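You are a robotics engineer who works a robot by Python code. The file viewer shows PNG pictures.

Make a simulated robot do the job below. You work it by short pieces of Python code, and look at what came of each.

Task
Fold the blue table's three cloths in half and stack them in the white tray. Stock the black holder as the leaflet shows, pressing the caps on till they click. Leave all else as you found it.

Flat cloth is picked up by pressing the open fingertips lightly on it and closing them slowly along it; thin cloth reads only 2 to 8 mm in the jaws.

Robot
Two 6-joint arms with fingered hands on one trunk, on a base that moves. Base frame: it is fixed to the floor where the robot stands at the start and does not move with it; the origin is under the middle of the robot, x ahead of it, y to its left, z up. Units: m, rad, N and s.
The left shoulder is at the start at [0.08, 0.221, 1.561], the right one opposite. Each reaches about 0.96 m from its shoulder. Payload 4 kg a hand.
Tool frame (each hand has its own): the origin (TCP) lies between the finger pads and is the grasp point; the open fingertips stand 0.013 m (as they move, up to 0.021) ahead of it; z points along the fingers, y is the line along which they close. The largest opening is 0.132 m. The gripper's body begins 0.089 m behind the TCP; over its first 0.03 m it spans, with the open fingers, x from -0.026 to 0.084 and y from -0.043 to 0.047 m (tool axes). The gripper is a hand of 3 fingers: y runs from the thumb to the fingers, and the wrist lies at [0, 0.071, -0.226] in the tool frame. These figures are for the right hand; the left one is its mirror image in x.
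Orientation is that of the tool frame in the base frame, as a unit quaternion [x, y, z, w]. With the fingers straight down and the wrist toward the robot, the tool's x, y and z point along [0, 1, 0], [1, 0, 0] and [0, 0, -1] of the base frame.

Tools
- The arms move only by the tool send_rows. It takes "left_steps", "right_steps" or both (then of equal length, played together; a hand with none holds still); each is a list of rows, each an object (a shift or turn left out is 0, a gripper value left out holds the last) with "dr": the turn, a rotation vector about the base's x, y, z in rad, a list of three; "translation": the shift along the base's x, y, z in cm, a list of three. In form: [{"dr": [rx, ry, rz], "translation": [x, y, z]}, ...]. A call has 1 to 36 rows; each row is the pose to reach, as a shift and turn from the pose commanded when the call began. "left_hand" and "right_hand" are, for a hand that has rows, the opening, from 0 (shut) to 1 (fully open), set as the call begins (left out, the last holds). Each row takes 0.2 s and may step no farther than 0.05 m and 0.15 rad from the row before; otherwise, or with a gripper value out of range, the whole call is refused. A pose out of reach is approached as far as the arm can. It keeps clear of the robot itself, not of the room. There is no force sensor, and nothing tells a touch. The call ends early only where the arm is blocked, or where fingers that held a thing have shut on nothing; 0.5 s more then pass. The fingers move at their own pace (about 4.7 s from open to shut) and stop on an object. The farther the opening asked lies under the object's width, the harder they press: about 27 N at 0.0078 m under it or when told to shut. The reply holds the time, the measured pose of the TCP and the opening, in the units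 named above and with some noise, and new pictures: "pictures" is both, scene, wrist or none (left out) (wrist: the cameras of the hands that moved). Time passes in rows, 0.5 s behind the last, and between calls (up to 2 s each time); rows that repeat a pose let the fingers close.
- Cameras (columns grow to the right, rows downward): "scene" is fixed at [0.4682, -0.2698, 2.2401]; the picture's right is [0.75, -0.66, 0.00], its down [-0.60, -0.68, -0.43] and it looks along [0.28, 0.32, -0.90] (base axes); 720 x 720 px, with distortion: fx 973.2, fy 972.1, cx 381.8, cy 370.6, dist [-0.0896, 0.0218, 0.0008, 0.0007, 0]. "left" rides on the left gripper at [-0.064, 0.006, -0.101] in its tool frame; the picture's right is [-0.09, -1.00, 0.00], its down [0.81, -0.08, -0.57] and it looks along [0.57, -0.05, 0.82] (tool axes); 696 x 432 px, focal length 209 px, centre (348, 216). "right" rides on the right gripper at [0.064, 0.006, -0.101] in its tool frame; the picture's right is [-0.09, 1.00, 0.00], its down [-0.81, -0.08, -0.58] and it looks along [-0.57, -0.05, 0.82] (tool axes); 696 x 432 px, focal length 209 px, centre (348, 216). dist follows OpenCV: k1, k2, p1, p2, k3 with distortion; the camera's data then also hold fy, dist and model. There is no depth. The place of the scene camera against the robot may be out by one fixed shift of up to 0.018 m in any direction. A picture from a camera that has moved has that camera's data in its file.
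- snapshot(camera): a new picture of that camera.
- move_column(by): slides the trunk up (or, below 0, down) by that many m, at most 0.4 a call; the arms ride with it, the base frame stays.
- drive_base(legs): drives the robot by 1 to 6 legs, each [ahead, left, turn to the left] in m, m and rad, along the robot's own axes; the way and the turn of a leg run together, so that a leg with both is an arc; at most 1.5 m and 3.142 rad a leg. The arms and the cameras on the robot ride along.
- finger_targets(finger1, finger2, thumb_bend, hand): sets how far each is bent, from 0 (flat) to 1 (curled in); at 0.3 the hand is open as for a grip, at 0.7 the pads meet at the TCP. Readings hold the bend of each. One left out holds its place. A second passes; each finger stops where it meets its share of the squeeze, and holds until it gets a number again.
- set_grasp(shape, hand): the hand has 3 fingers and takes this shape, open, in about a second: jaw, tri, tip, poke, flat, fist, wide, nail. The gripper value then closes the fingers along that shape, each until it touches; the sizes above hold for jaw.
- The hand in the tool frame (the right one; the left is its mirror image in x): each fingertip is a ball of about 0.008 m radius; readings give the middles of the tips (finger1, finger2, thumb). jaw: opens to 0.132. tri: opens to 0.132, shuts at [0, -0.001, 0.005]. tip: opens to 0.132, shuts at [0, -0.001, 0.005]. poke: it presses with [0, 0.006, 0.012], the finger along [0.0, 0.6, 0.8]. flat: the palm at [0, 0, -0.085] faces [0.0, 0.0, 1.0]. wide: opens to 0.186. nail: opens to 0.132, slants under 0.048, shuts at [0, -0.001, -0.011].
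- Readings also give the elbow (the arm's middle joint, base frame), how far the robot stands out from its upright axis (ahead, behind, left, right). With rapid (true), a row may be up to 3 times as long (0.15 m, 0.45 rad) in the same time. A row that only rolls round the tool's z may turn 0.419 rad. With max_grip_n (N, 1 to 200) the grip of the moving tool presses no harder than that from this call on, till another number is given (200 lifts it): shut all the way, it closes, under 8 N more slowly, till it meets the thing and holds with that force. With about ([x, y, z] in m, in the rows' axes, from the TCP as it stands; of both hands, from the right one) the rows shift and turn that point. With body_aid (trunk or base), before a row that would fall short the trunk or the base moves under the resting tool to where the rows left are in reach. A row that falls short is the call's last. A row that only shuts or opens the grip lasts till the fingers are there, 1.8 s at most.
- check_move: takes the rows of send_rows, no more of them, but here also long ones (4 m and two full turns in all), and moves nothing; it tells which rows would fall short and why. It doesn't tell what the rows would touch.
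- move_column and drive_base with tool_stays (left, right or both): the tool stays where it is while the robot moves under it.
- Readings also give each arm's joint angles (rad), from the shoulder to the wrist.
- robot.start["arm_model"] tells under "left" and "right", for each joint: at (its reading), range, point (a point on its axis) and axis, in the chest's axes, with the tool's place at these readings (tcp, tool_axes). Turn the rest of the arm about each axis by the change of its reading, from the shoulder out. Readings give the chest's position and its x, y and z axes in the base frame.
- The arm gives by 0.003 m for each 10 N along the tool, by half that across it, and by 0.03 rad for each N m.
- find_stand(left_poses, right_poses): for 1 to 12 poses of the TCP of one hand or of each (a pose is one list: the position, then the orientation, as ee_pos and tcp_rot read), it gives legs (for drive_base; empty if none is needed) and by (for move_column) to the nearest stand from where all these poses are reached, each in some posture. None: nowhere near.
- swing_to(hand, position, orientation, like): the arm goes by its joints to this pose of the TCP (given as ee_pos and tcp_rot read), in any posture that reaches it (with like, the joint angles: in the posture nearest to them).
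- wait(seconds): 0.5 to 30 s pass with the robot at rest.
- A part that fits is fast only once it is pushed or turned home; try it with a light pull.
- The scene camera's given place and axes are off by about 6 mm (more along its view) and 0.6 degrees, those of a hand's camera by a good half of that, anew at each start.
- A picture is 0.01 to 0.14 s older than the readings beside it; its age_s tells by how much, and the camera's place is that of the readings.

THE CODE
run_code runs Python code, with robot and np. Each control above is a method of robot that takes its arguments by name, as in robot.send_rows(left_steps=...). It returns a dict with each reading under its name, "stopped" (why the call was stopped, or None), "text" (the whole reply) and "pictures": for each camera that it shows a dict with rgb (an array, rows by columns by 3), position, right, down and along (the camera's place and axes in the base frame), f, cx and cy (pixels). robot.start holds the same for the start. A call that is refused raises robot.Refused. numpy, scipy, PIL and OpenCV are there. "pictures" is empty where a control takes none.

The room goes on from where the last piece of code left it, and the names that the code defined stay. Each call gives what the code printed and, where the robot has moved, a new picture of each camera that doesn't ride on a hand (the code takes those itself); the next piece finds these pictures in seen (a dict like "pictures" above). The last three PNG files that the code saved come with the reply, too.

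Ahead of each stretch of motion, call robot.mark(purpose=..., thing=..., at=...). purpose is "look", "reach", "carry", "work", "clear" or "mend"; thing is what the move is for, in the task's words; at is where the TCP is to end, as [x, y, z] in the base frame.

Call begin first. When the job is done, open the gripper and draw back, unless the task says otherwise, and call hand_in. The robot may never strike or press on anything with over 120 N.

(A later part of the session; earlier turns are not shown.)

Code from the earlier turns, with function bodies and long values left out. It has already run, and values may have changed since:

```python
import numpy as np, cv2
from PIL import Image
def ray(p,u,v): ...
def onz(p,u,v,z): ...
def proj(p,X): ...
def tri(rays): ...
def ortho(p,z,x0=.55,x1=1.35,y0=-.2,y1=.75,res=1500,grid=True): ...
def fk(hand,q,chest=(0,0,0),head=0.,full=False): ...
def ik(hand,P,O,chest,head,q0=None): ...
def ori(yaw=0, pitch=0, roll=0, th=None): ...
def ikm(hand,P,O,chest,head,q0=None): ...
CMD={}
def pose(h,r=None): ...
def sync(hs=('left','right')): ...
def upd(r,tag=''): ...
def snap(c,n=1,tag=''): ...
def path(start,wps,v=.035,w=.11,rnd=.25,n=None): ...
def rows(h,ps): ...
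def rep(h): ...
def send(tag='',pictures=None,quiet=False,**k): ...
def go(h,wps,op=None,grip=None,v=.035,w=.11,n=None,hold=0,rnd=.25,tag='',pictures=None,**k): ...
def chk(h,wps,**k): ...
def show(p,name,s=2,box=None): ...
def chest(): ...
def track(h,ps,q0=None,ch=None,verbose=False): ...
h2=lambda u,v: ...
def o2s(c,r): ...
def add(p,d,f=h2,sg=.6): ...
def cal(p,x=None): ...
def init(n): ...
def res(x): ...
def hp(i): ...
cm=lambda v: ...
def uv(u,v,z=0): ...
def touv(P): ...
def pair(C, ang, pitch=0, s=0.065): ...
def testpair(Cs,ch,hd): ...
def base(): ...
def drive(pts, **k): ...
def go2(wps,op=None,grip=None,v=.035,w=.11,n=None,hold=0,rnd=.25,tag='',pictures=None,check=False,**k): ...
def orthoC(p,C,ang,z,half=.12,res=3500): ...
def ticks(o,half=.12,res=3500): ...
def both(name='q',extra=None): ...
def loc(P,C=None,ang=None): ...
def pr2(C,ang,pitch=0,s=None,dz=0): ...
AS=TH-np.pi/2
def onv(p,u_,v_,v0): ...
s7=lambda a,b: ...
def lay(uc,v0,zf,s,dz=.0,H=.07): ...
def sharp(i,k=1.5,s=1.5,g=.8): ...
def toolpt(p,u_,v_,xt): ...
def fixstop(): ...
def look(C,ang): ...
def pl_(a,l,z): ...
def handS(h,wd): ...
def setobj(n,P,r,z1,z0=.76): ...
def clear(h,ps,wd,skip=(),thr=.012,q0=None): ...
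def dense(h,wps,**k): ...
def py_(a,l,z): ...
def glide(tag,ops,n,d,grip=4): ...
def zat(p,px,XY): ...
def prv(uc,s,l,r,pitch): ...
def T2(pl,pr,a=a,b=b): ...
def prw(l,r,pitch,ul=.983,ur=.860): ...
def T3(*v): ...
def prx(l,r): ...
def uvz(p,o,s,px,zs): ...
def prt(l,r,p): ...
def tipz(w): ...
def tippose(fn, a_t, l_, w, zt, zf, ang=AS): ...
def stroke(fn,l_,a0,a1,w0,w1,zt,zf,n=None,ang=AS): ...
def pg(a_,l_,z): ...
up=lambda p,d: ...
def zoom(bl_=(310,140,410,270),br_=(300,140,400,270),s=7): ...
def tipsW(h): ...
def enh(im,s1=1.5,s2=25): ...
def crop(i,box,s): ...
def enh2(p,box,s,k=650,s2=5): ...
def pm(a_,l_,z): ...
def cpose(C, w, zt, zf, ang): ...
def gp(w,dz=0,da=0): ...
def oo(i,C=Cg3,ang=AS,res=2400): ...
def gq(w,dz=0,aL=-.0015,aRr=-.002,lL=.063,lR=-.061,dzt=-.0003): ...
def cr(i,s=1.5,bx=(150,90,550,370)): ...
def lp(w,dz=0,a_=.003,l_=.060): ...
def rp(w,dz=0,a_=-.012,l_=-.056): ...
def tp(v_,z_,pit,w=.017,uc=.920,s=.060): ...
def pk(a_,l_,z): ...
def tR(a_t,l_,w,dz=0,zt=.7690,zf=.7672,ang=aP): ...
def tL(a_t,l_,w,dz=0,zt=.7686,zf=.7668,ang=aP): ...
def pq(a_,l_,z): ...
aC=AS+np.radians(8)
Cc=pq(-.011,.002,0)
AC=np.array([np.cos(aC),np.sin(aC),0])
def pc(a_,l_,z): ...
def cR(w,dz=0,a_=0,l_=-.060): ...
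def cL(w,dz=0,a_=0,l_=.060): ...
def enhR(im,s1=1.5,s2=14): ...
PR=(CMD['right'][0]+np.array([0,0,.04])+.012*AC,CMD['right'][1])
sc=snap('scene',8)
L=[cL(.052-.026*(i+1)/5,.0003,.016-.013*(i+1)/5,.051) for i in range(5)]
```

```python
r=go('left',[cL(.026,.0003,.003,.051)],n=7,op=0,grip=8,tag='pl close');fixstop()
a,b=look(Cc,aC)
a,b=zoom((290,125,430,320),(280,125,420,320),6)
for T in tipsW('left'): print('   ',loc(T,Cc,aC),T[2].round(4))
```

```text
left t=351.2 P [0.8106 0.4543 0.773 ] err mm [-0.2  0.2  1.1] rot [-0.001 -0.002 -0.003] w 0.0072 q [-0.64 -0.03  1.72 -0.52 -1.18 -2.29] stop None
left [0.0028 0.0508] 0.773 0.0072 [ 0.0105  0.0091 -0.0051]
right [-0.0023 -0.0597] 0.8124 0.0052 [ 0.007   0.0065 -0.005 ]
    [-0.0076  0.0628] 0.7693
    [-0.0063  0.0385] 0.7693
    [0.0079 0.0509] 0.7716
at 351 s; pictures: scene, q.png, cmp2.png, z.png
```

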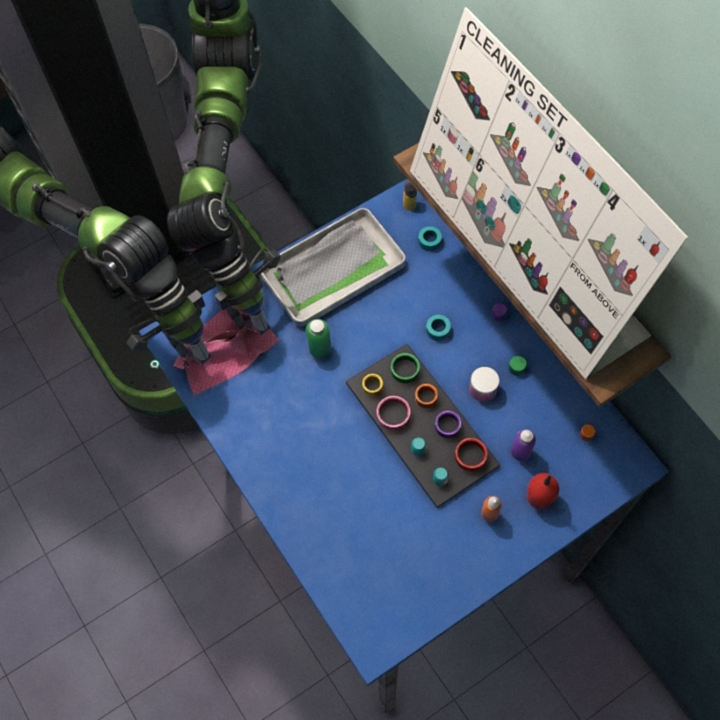

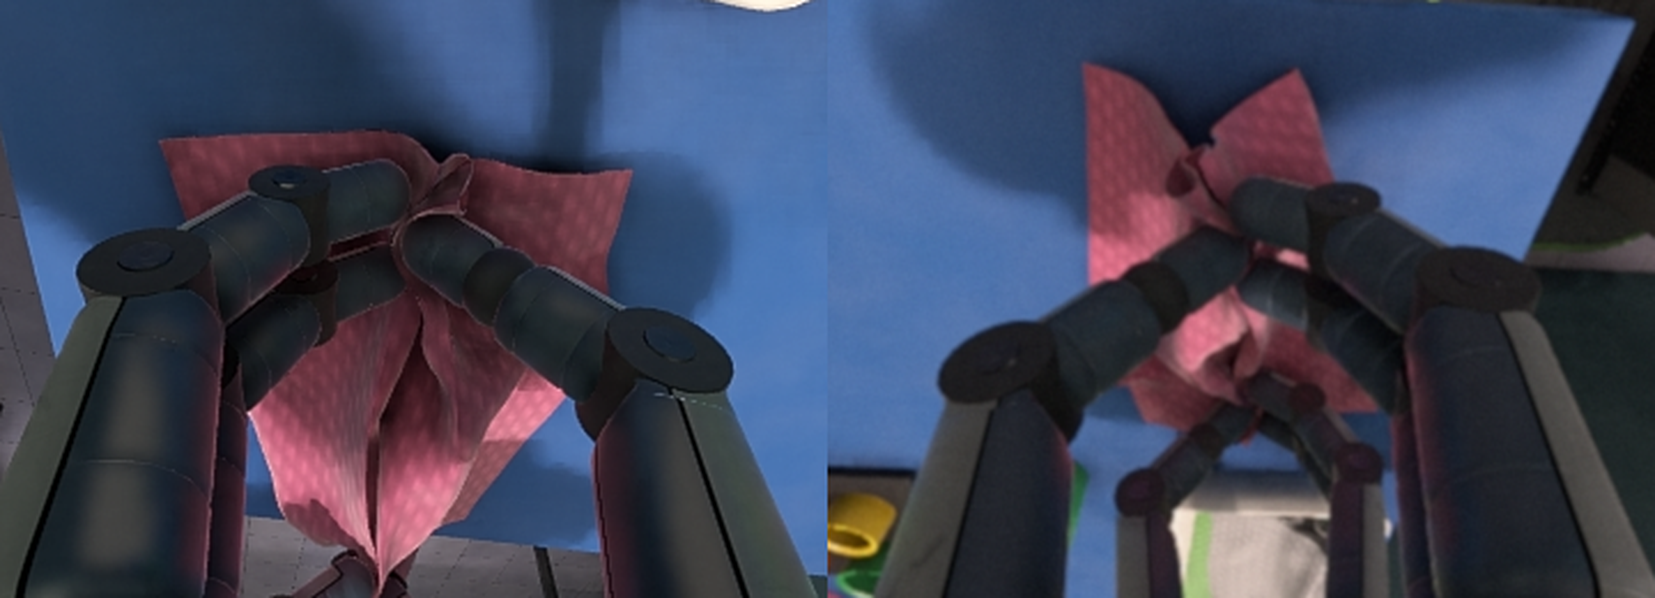

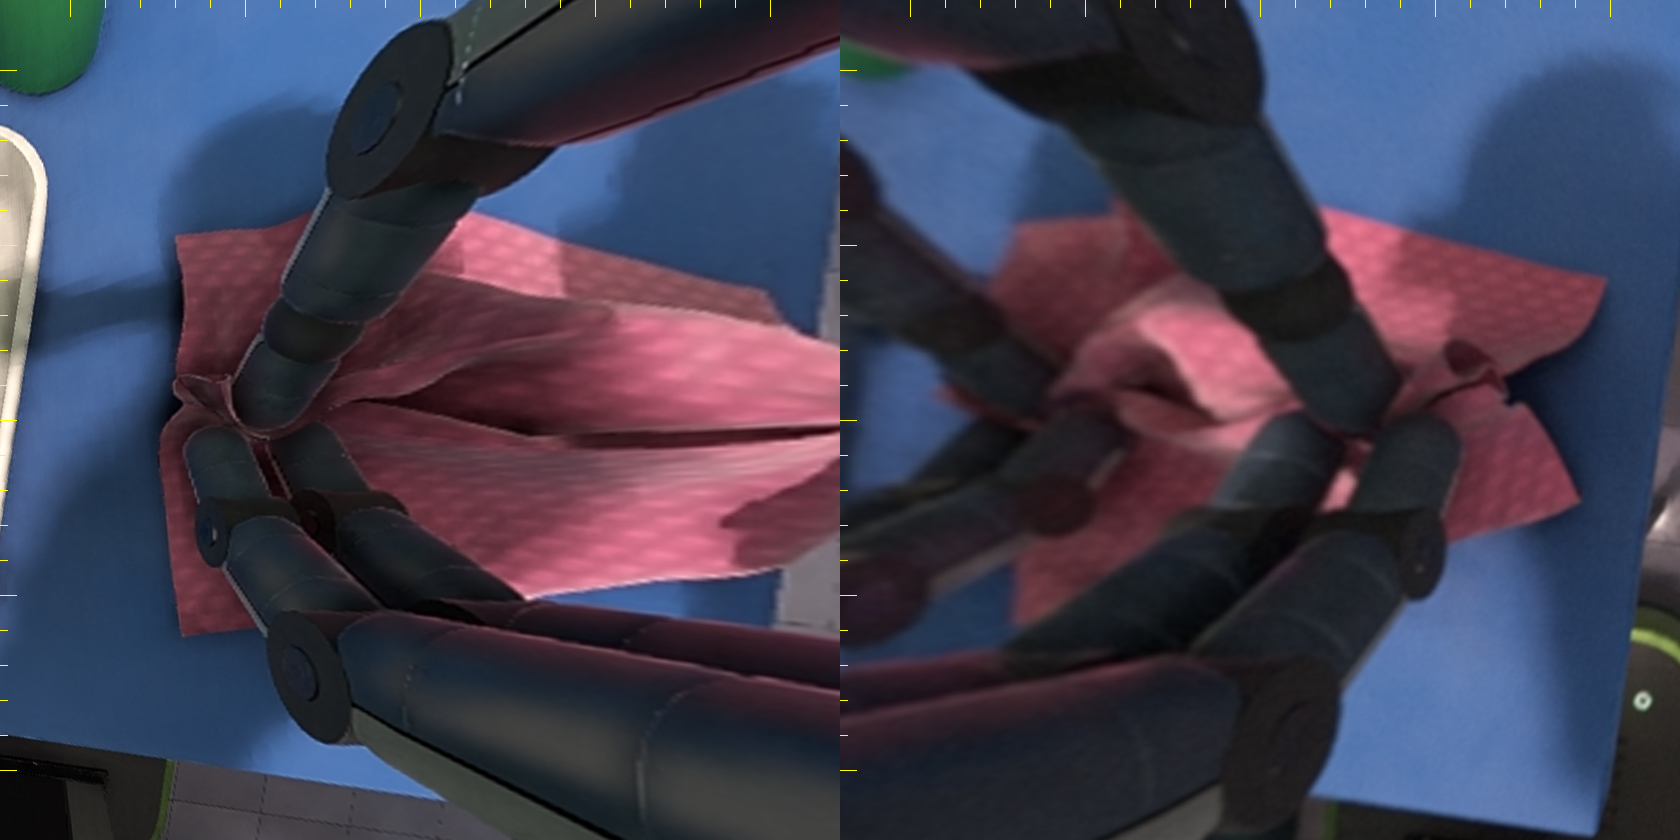

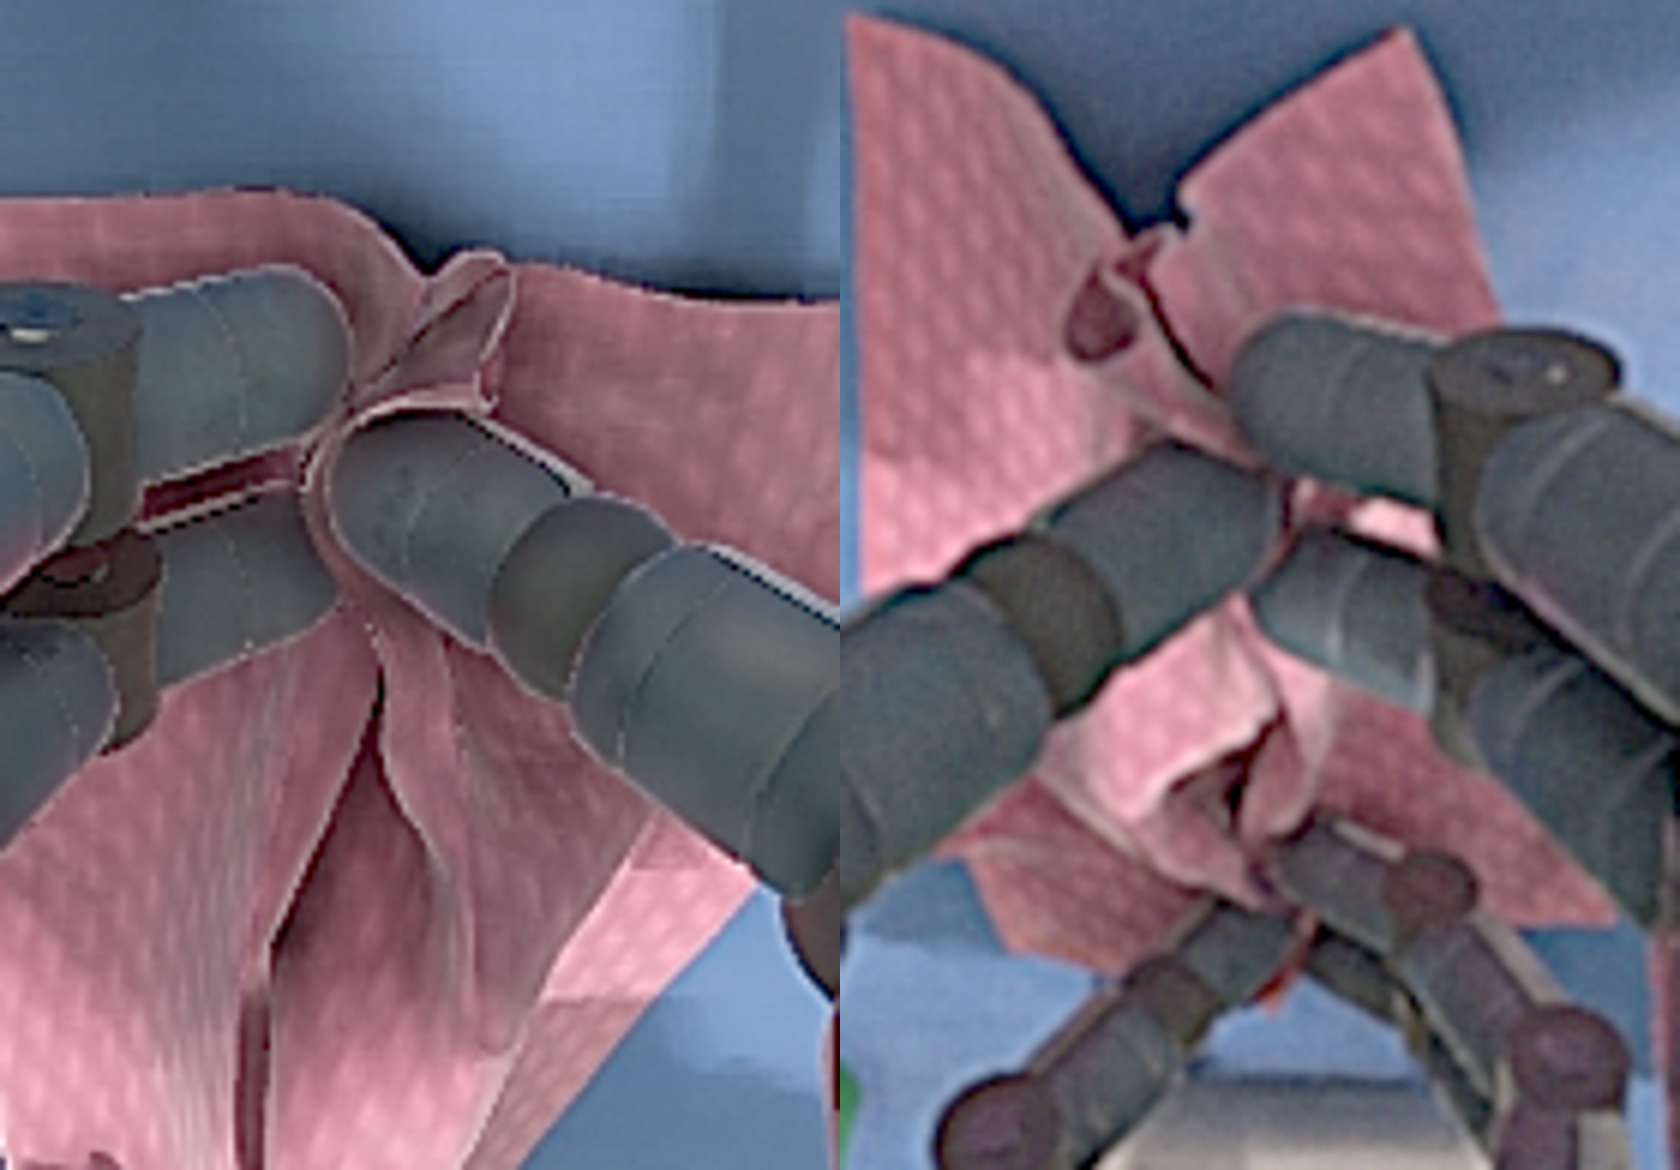

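```python
s=.0615
Cmid=(CMD['left'][0]+CMD['right'][0])/2;um,vm=touv(Cmid)
robot.mark(purpose='work',thing='pink cloth',at=[float(x) for x in uv(um-s,.545,.90)])
W=[pr2(uv(um,vm,.825),aC-.03,1,.060),pr2(uv(um+.003,.545,.90),AS,4,s)]
r=go2(W,n=10,grip=9,tag='p lift',check=True);fixstop()
a,b=snap('left',3),snap('right',6)
show(np.hstack([a['rgb'][60:360,170:530],b['rgb'][60:360,170:530]]),'q',2.3)
sc=snap('scene',4);show(sharp(sc['rgb']),'s',6,(140,230,300,375))
```

```text
left t=353.8 P [0.8195 0.4476 0.8999] err mm [ 0.3 -0.3 -0.1] rot [-0.    -0.    -0.003] w 0.0028 q [-0.61 -0.02  2.07 -0.41 -1.39 -2.6 ] stop None
right t=353.8 P [0.6976 0.4633 0.9001] err mm [0.4 0.3 0.1] rot [0.002 0.002 0.001] w 0.0048 q [-0.39 -0.12  2.17 -0.28 -1.33 -2.79] stop None
at 354 s; pictures: scene, q.png, s.png
```

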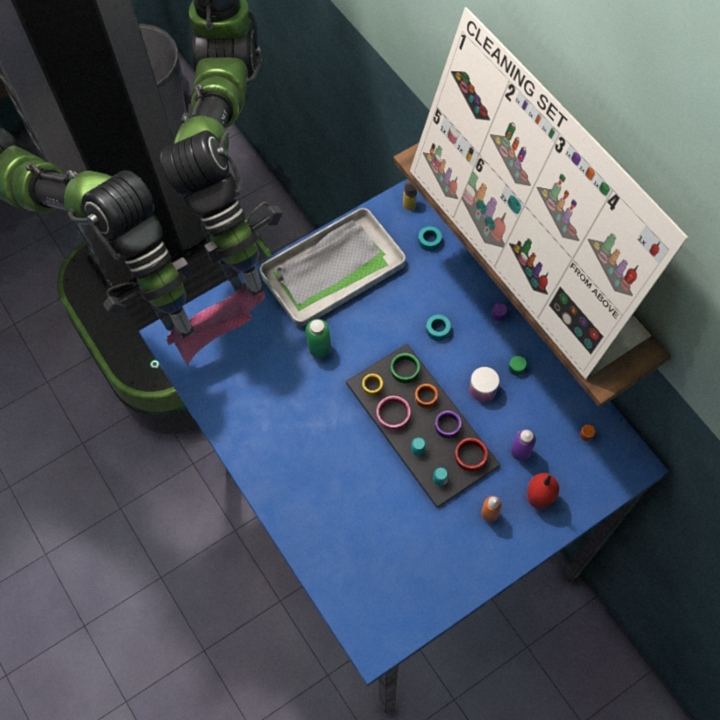

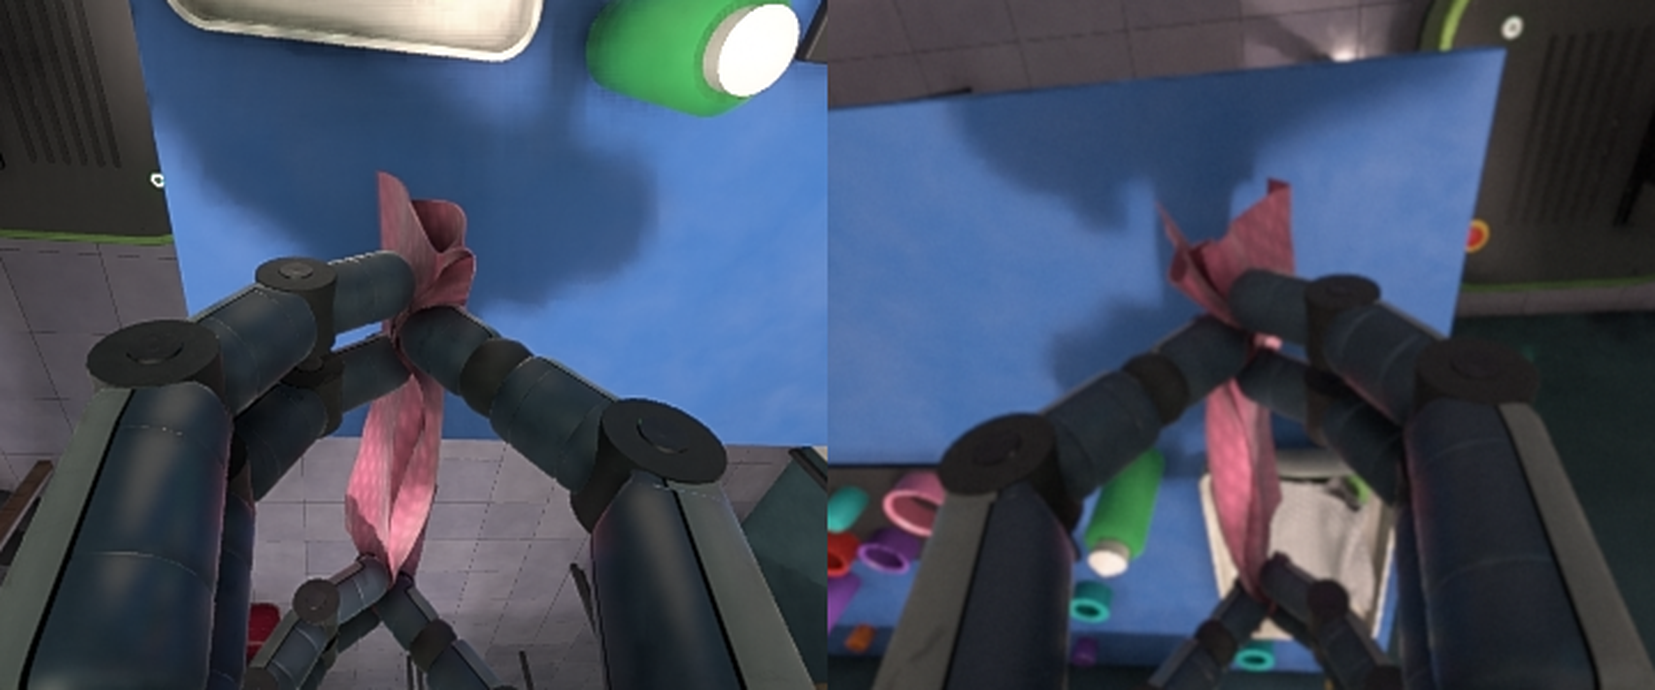

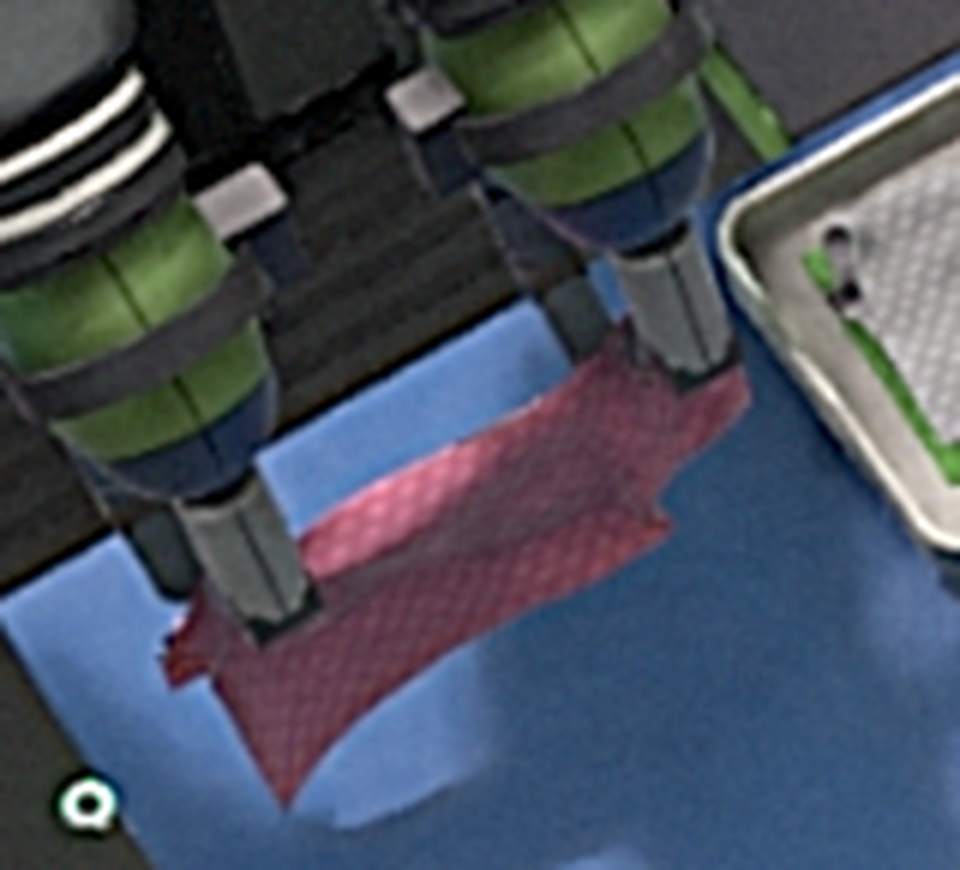

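```python
a,b=snap('left',6),snap('right',12);sc=snap('scene',12)
A=np.array(Image.fromarray(sharp(a['rgb'],1,1.2,.6)).crop((310,120,400,330)).resize((630,1470),Image.BICUBIC))
B=np.array(Image.fromarray(sharp(b['rgb'],2,1.5,.6)).crop((295,120,385,330)).resize((630,1470),Image.BICUBIC))
Image.fromarray(np.hstack([A,B])).save('z.png')
show(sharp(sc['rgb'],2,1.2,.55),'s',10,(160,275,280,370))
```

```text
at 354 s; pictures: z.png, s.png
```

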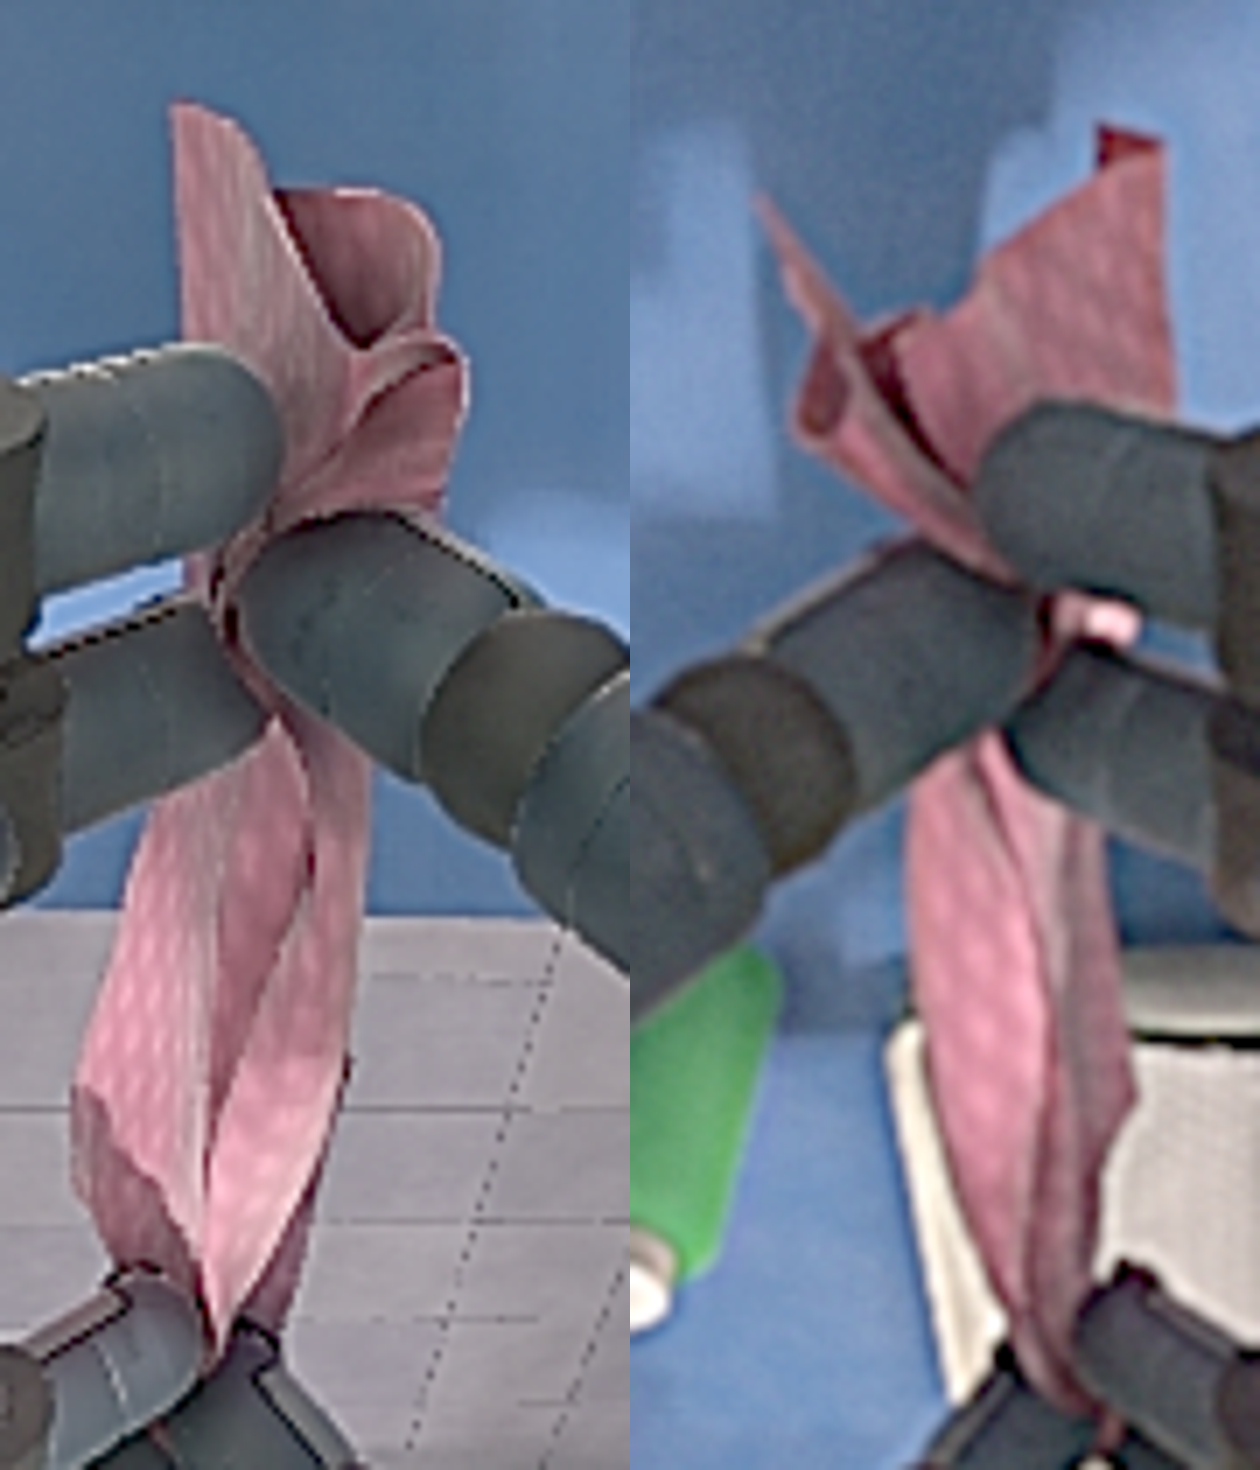

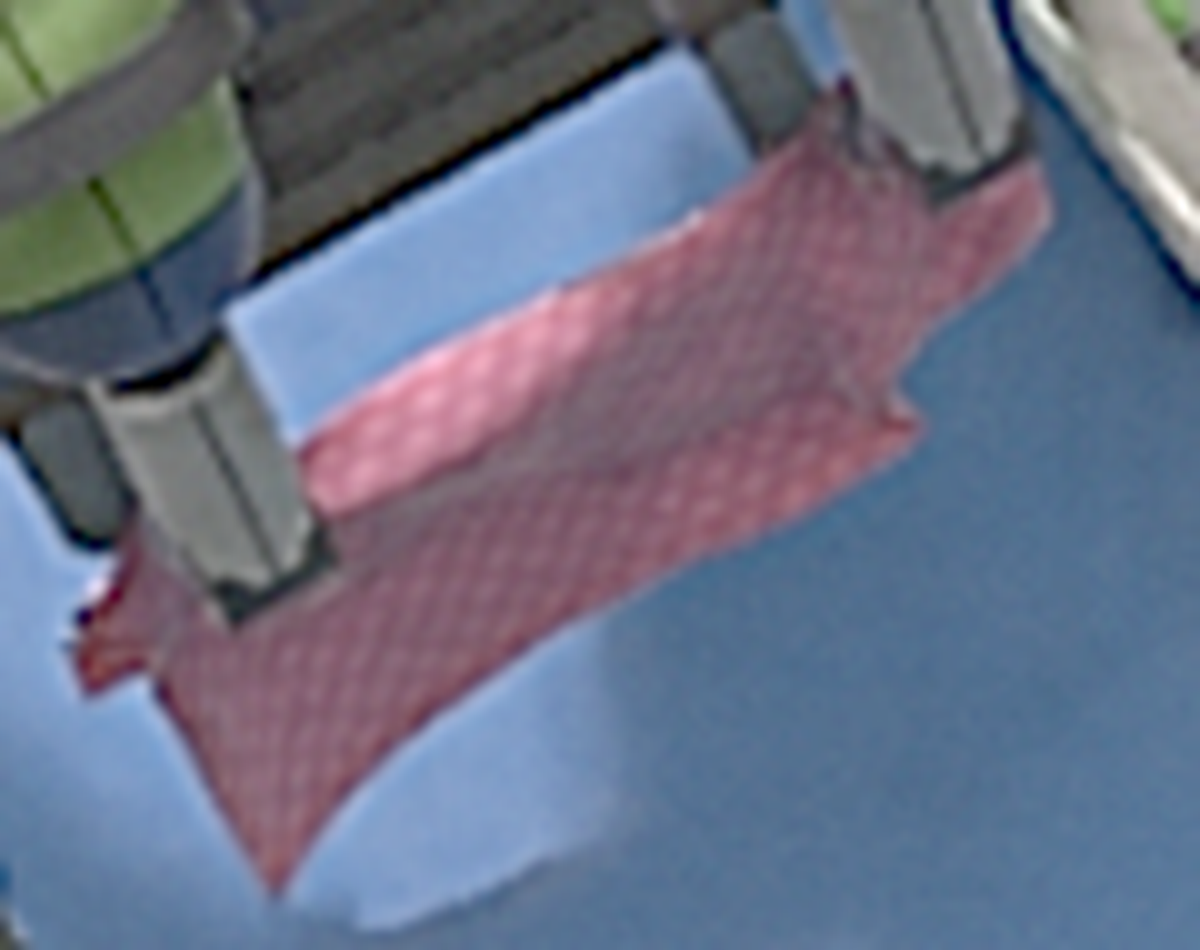

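```python
oA=(310,120);oB=(295,120);oS=(160,275)
print('RF',T3((sc,oS,10,(278,897)),(b,oB,7,(125,192))))
print('RN tip',T3((sc,oS,10,(88,697)),(b,oB,7,(470,125))))
print('RN knee',T3((sc,oS,10,(72,655)),(b,oB,7,(535,140))),T3((a,oA,7,(72,1180)),(b,oB,7,(535,140))))
print('LF knee',T3((sc,oS,10,(1052,215)),(a,oA,7,(425,205))))
print('LN',T3((a,oA,7,(172,102)),(b,oB,7,(508,1100))),uvz(a,oA,7,(172,102),[.82,.83,.84]))
for h in('left','right'): print(h,touv(pose(h)[0]),pose(h)[0][2],[ (touv(T).round(4).tolist(),round(float(T[2]),4)) for T in tipsW(h)])
```

```text
RF (array([0.6181, 0.5132]), np.float64(0.8316), array([0.0004, 0.0004]))
RN tip (array([0.6097, 0.5543]), np.float64(0.8451), array([0.0001, 0.0001]))
RN knee (array([0.6111, 0.561 ]), np.float64(0.8476), array([0.0002, 0.0002])) (array([0.6106, 0.5626]), np.float64(0.8486), array([0.0017, 0.0017]))
LF knee (array([0.7789, 0.5323]), np.float64(0.8612), array([0.0002, 0.0002]))
LN (array([0.7796, 0.554 ]), np.float64(0.8335), array([0.0021, 0.0021])) [[0.776, 0.556], [0.779, 0.556], [0.781, 0.556]]
left [0.7584 0.5448] 0.8999 [([0.7701, 0.5541], 0.8947), ([0.7464, 0.5526], 0.8957), ([0.7585, 0.5412], 0.8983)]
right [0.6355 0.5454] 0.9001 [([0.623, 0.5521], 0.8963), ([0.6473, 0.5517], 0.8968), ([0.6363, 0.5404], 0.8997)]
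at 354 s; pictures: none, as the robot has not moved
```

```python
robot.mark(purpose='carry',thing='pink cloth',at=[float(x) for x in uv(.858,.595,.808)])
r=drive([(uv(.815,1.005),AS)])
print(touv(pose('left')[0]),touv(pose('right')[0]),pose('left')[0][2])
uc=.921
W=[pr2(uv(.855,.555,.893),AS,12,s),pr2(uv(.90,.55,.873),AS,19,s),pr2(uv(uc,.540,.858),AS,20,s),pr2(uv(uc,.538,.852),AS,20,s)]
ok=True
for h in('left','right'):
    ps=path(CMD[h],[w_[h] for w_ in W],n=10);track(h,ps);ok&=not clear(h,ps,.003,thr=.006)
if ok:
    r=go2(W,n=10,tag='p c2');fixstop()
    a,b=snap('left',3),snap('right',6)
    show(np.hstack([a['rgb'][60:360,170:530],b['rgb'][60:360,170:530]]),'q',2.3)
    sc=snap('scene',4);show(sharp(sc['rgb']),'s',6,(260,190,420,335))
```

```text
legs [[-0.005, 0.077, -0.001]] -> [0.8137 1.0047] -1.6935016899743678 t 356.0 None
[0.8345 0.5496] [0.7112 0.5501] 0.8998
left n 10 max err 0.0000 min margin 0.16 last q [-0.21 -0.34  2.12 -0.26 -0.76 -2.85] max dq 0.12
left clearance {}
right n 10 max err 0.0000 min margin 0.23 last q [-0.82 -0.04  1.84 -0.79 -1.1  -2.21] max dq 0.09
right clearance {}
left t=359.4 P [1.0413 0.4135 0.8523] err mm [0.2 0.1 0.3] rot [-0.002 -0.004 -0.002] w 0.0028 q [-0.22 -0.35  2.13 -0.28 -0.76 -2.83] stop None
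right t=359.4 P [0.9192 0.4282 0.852 ] err mm [ 0.2 -0.3  0. ] rot [ 0.003 -0.002 -0.001] w 0.0048 q [-0.82 -0.05  1.86 -0.79 -1.1  -2.21] stop None
at 359 s; pictures: scene, q.png, s.png
```

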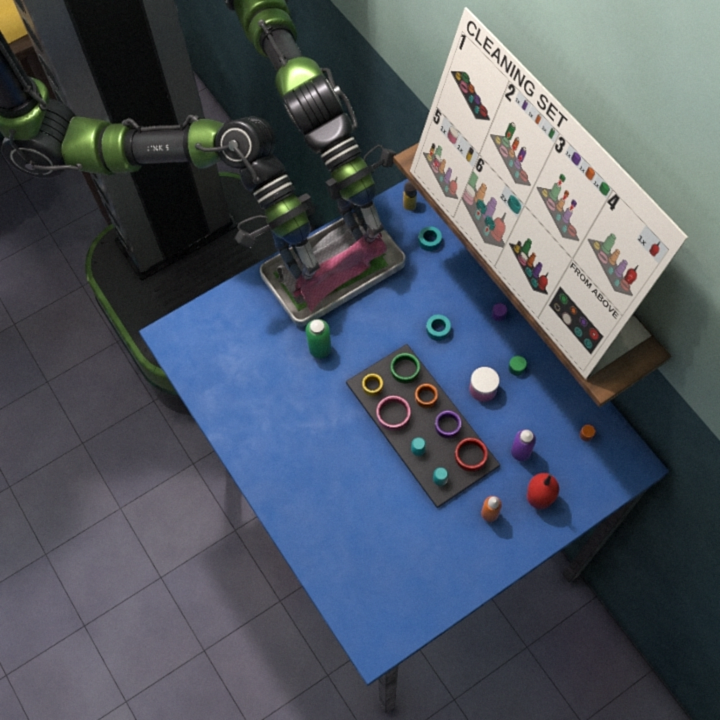

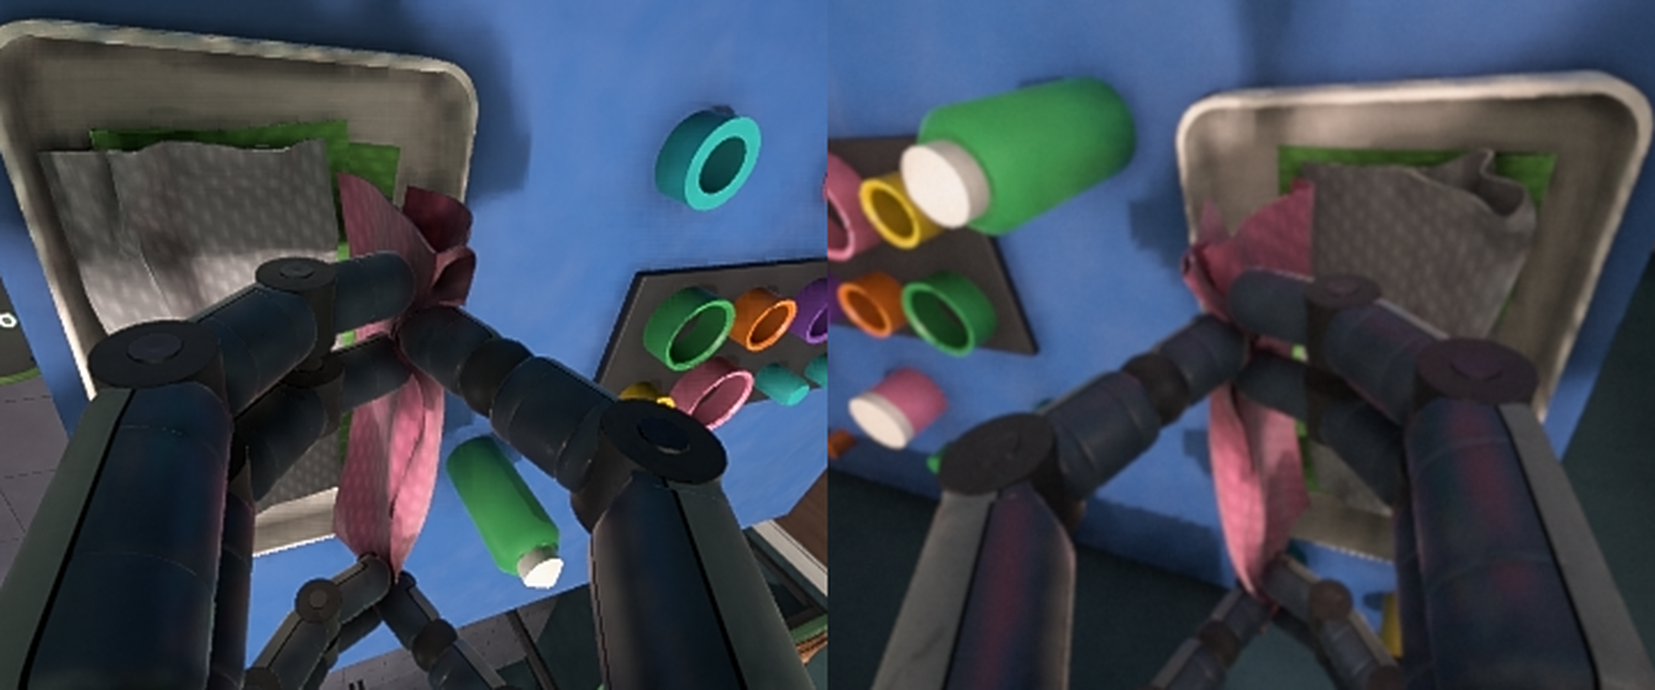

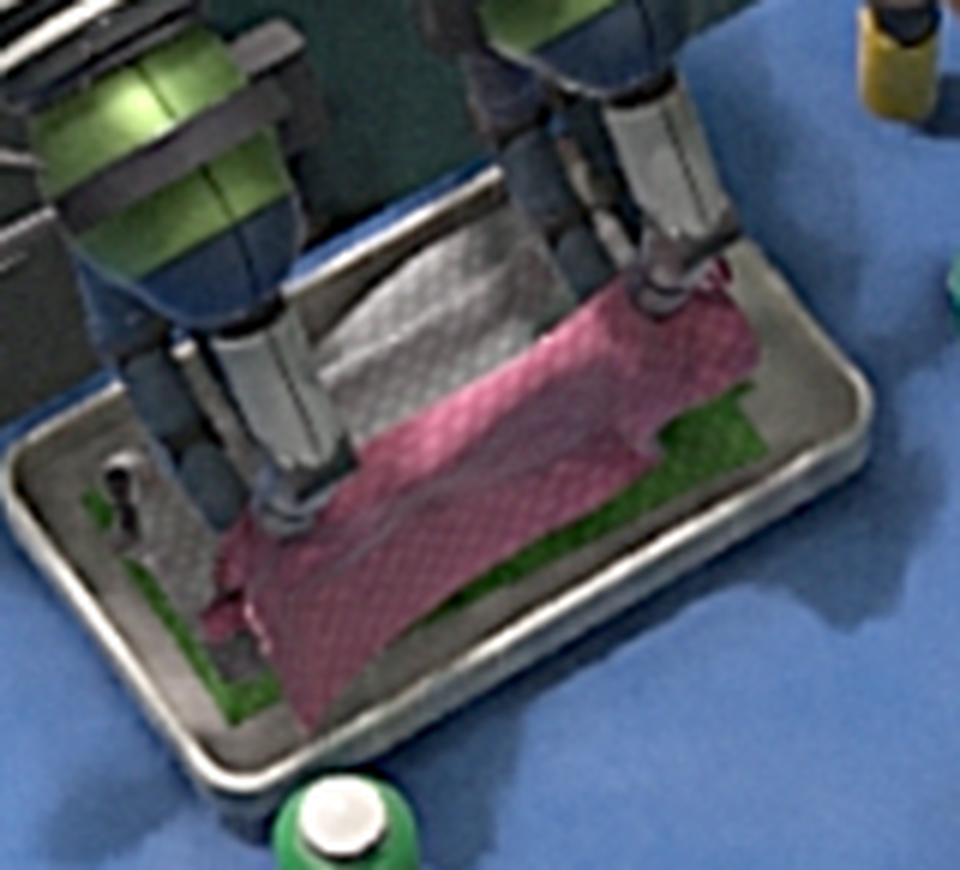

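```python
import inspect
a,b=snap('left',3),snap('right',6); show(np.hstack([a['rgb'][60:360,170:530],b['rgb'][60:360,170:530]]),'q',2.3); sc=snap('scene',4); show(sharp(sc['rgb']),'s',6,(260,190,420,335))
```

```text
at 359 s; pictures: q.png, s.png
```

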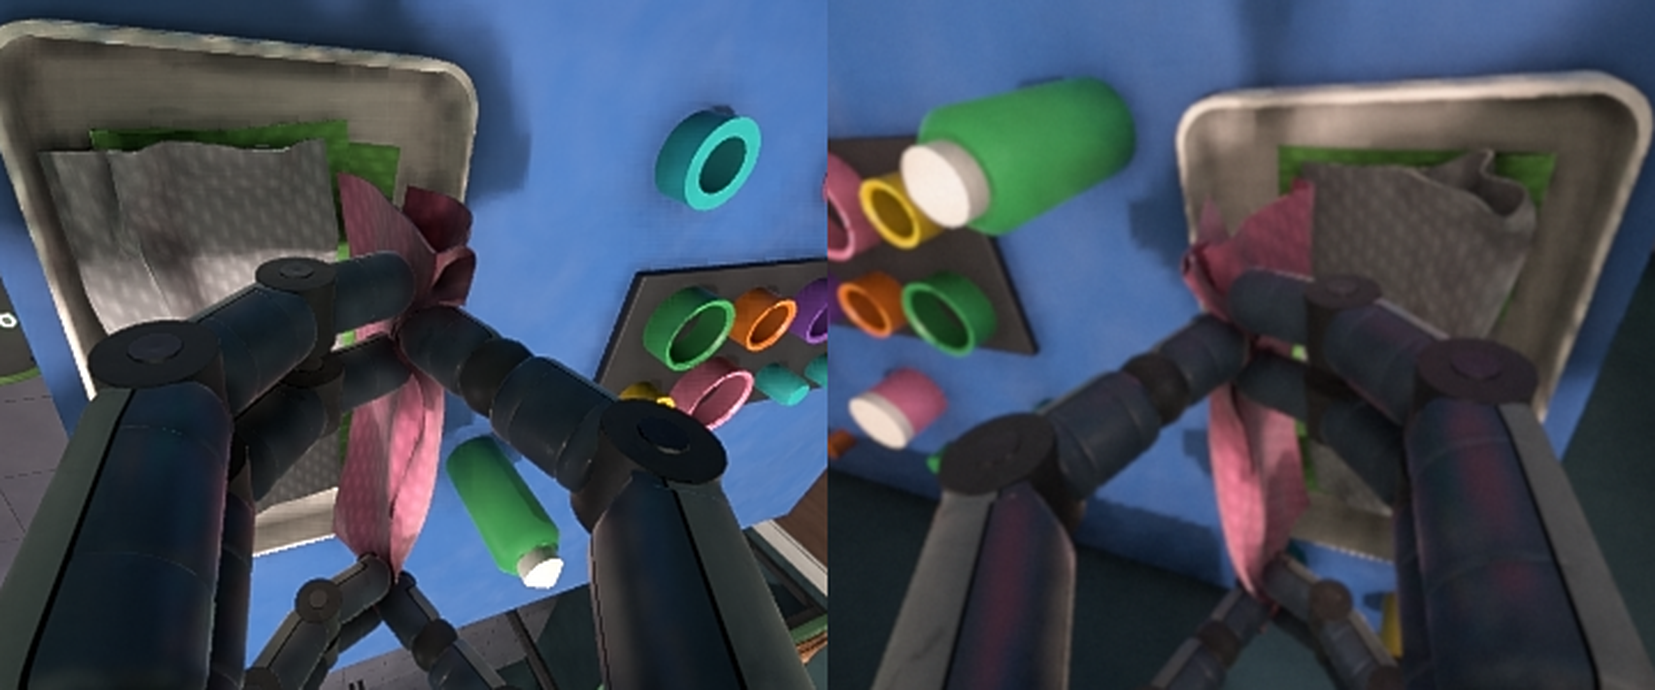

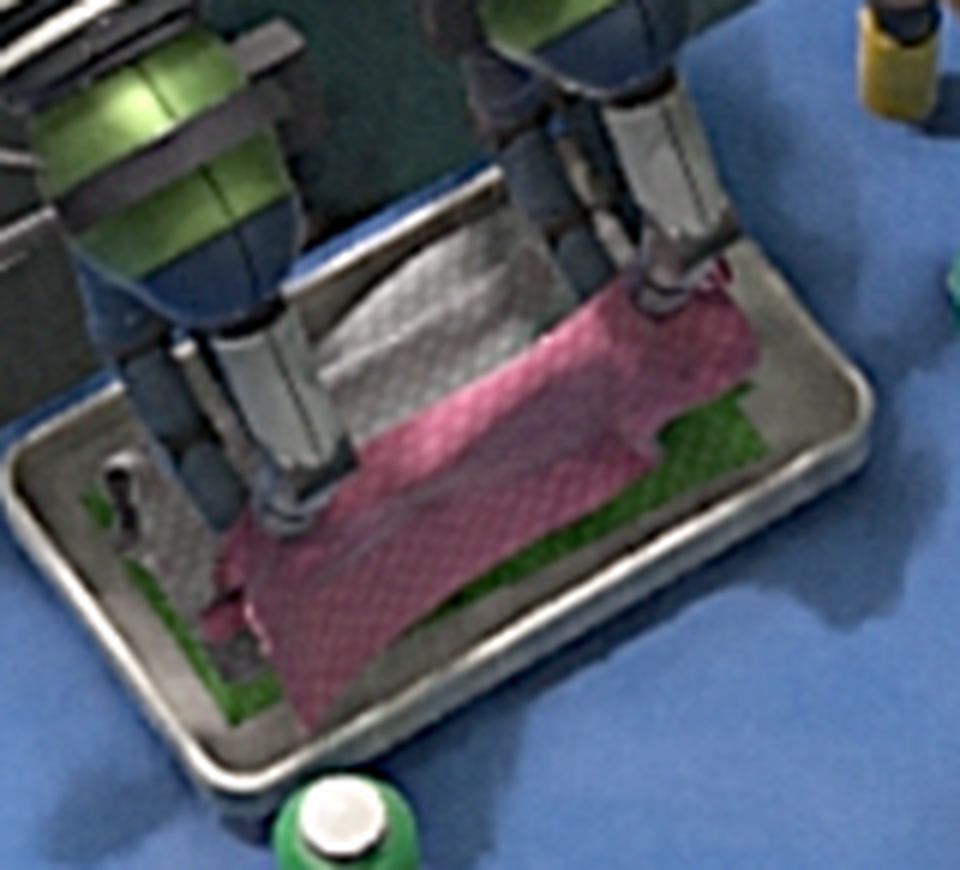

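```python
print(s,uc)
robot.mark(purpose='carry',thing='pink cloth',at=[float(x) for x in uv(.921,.596,.806)])
wps=[pr2(uv(.921,.540,.841),AS,20,s),pr2(uv(.921,.556,.836),AS,22,s),pr2(uv(.921,.574,.826),AS,23,s),pr2(uv(.921,.586,.815),AS,25,s)]
r=go2(wps,n=10,rnd=.12,tag='lay pink',check=True)
a,b=snap('left',3),snap('right',6); show(np.hstack([a['rgb'][60:360,170:530],b['rgb'][60:360,170:530]]),'q',2.3); sc=snap('scene',4); show(sharp(sc['rgb']),'s',6,(260,190,420,335))
```

```text
0.0615 0.921
left t=362.0 P [1.047  0.461  0.8153] err mm [ 0.  -0.   0.3] rot [ 0.     0.003 -0.001] w 0.0028 q [-0.29 -0.52  2.09 -0.54 -0.52 -2.53] stop None
right t=362.0 P [0.9252 0.476  0.8155] err mm [ 0.3 -0.1  0.5] rot [ 0.004 -0.001 -0.002] w 0.0048 q [-0.97 -0.16  1.83 -1.01 -1.08 -1.95] stop None
at 362 s; pictures: scene, q.png, s.png
```

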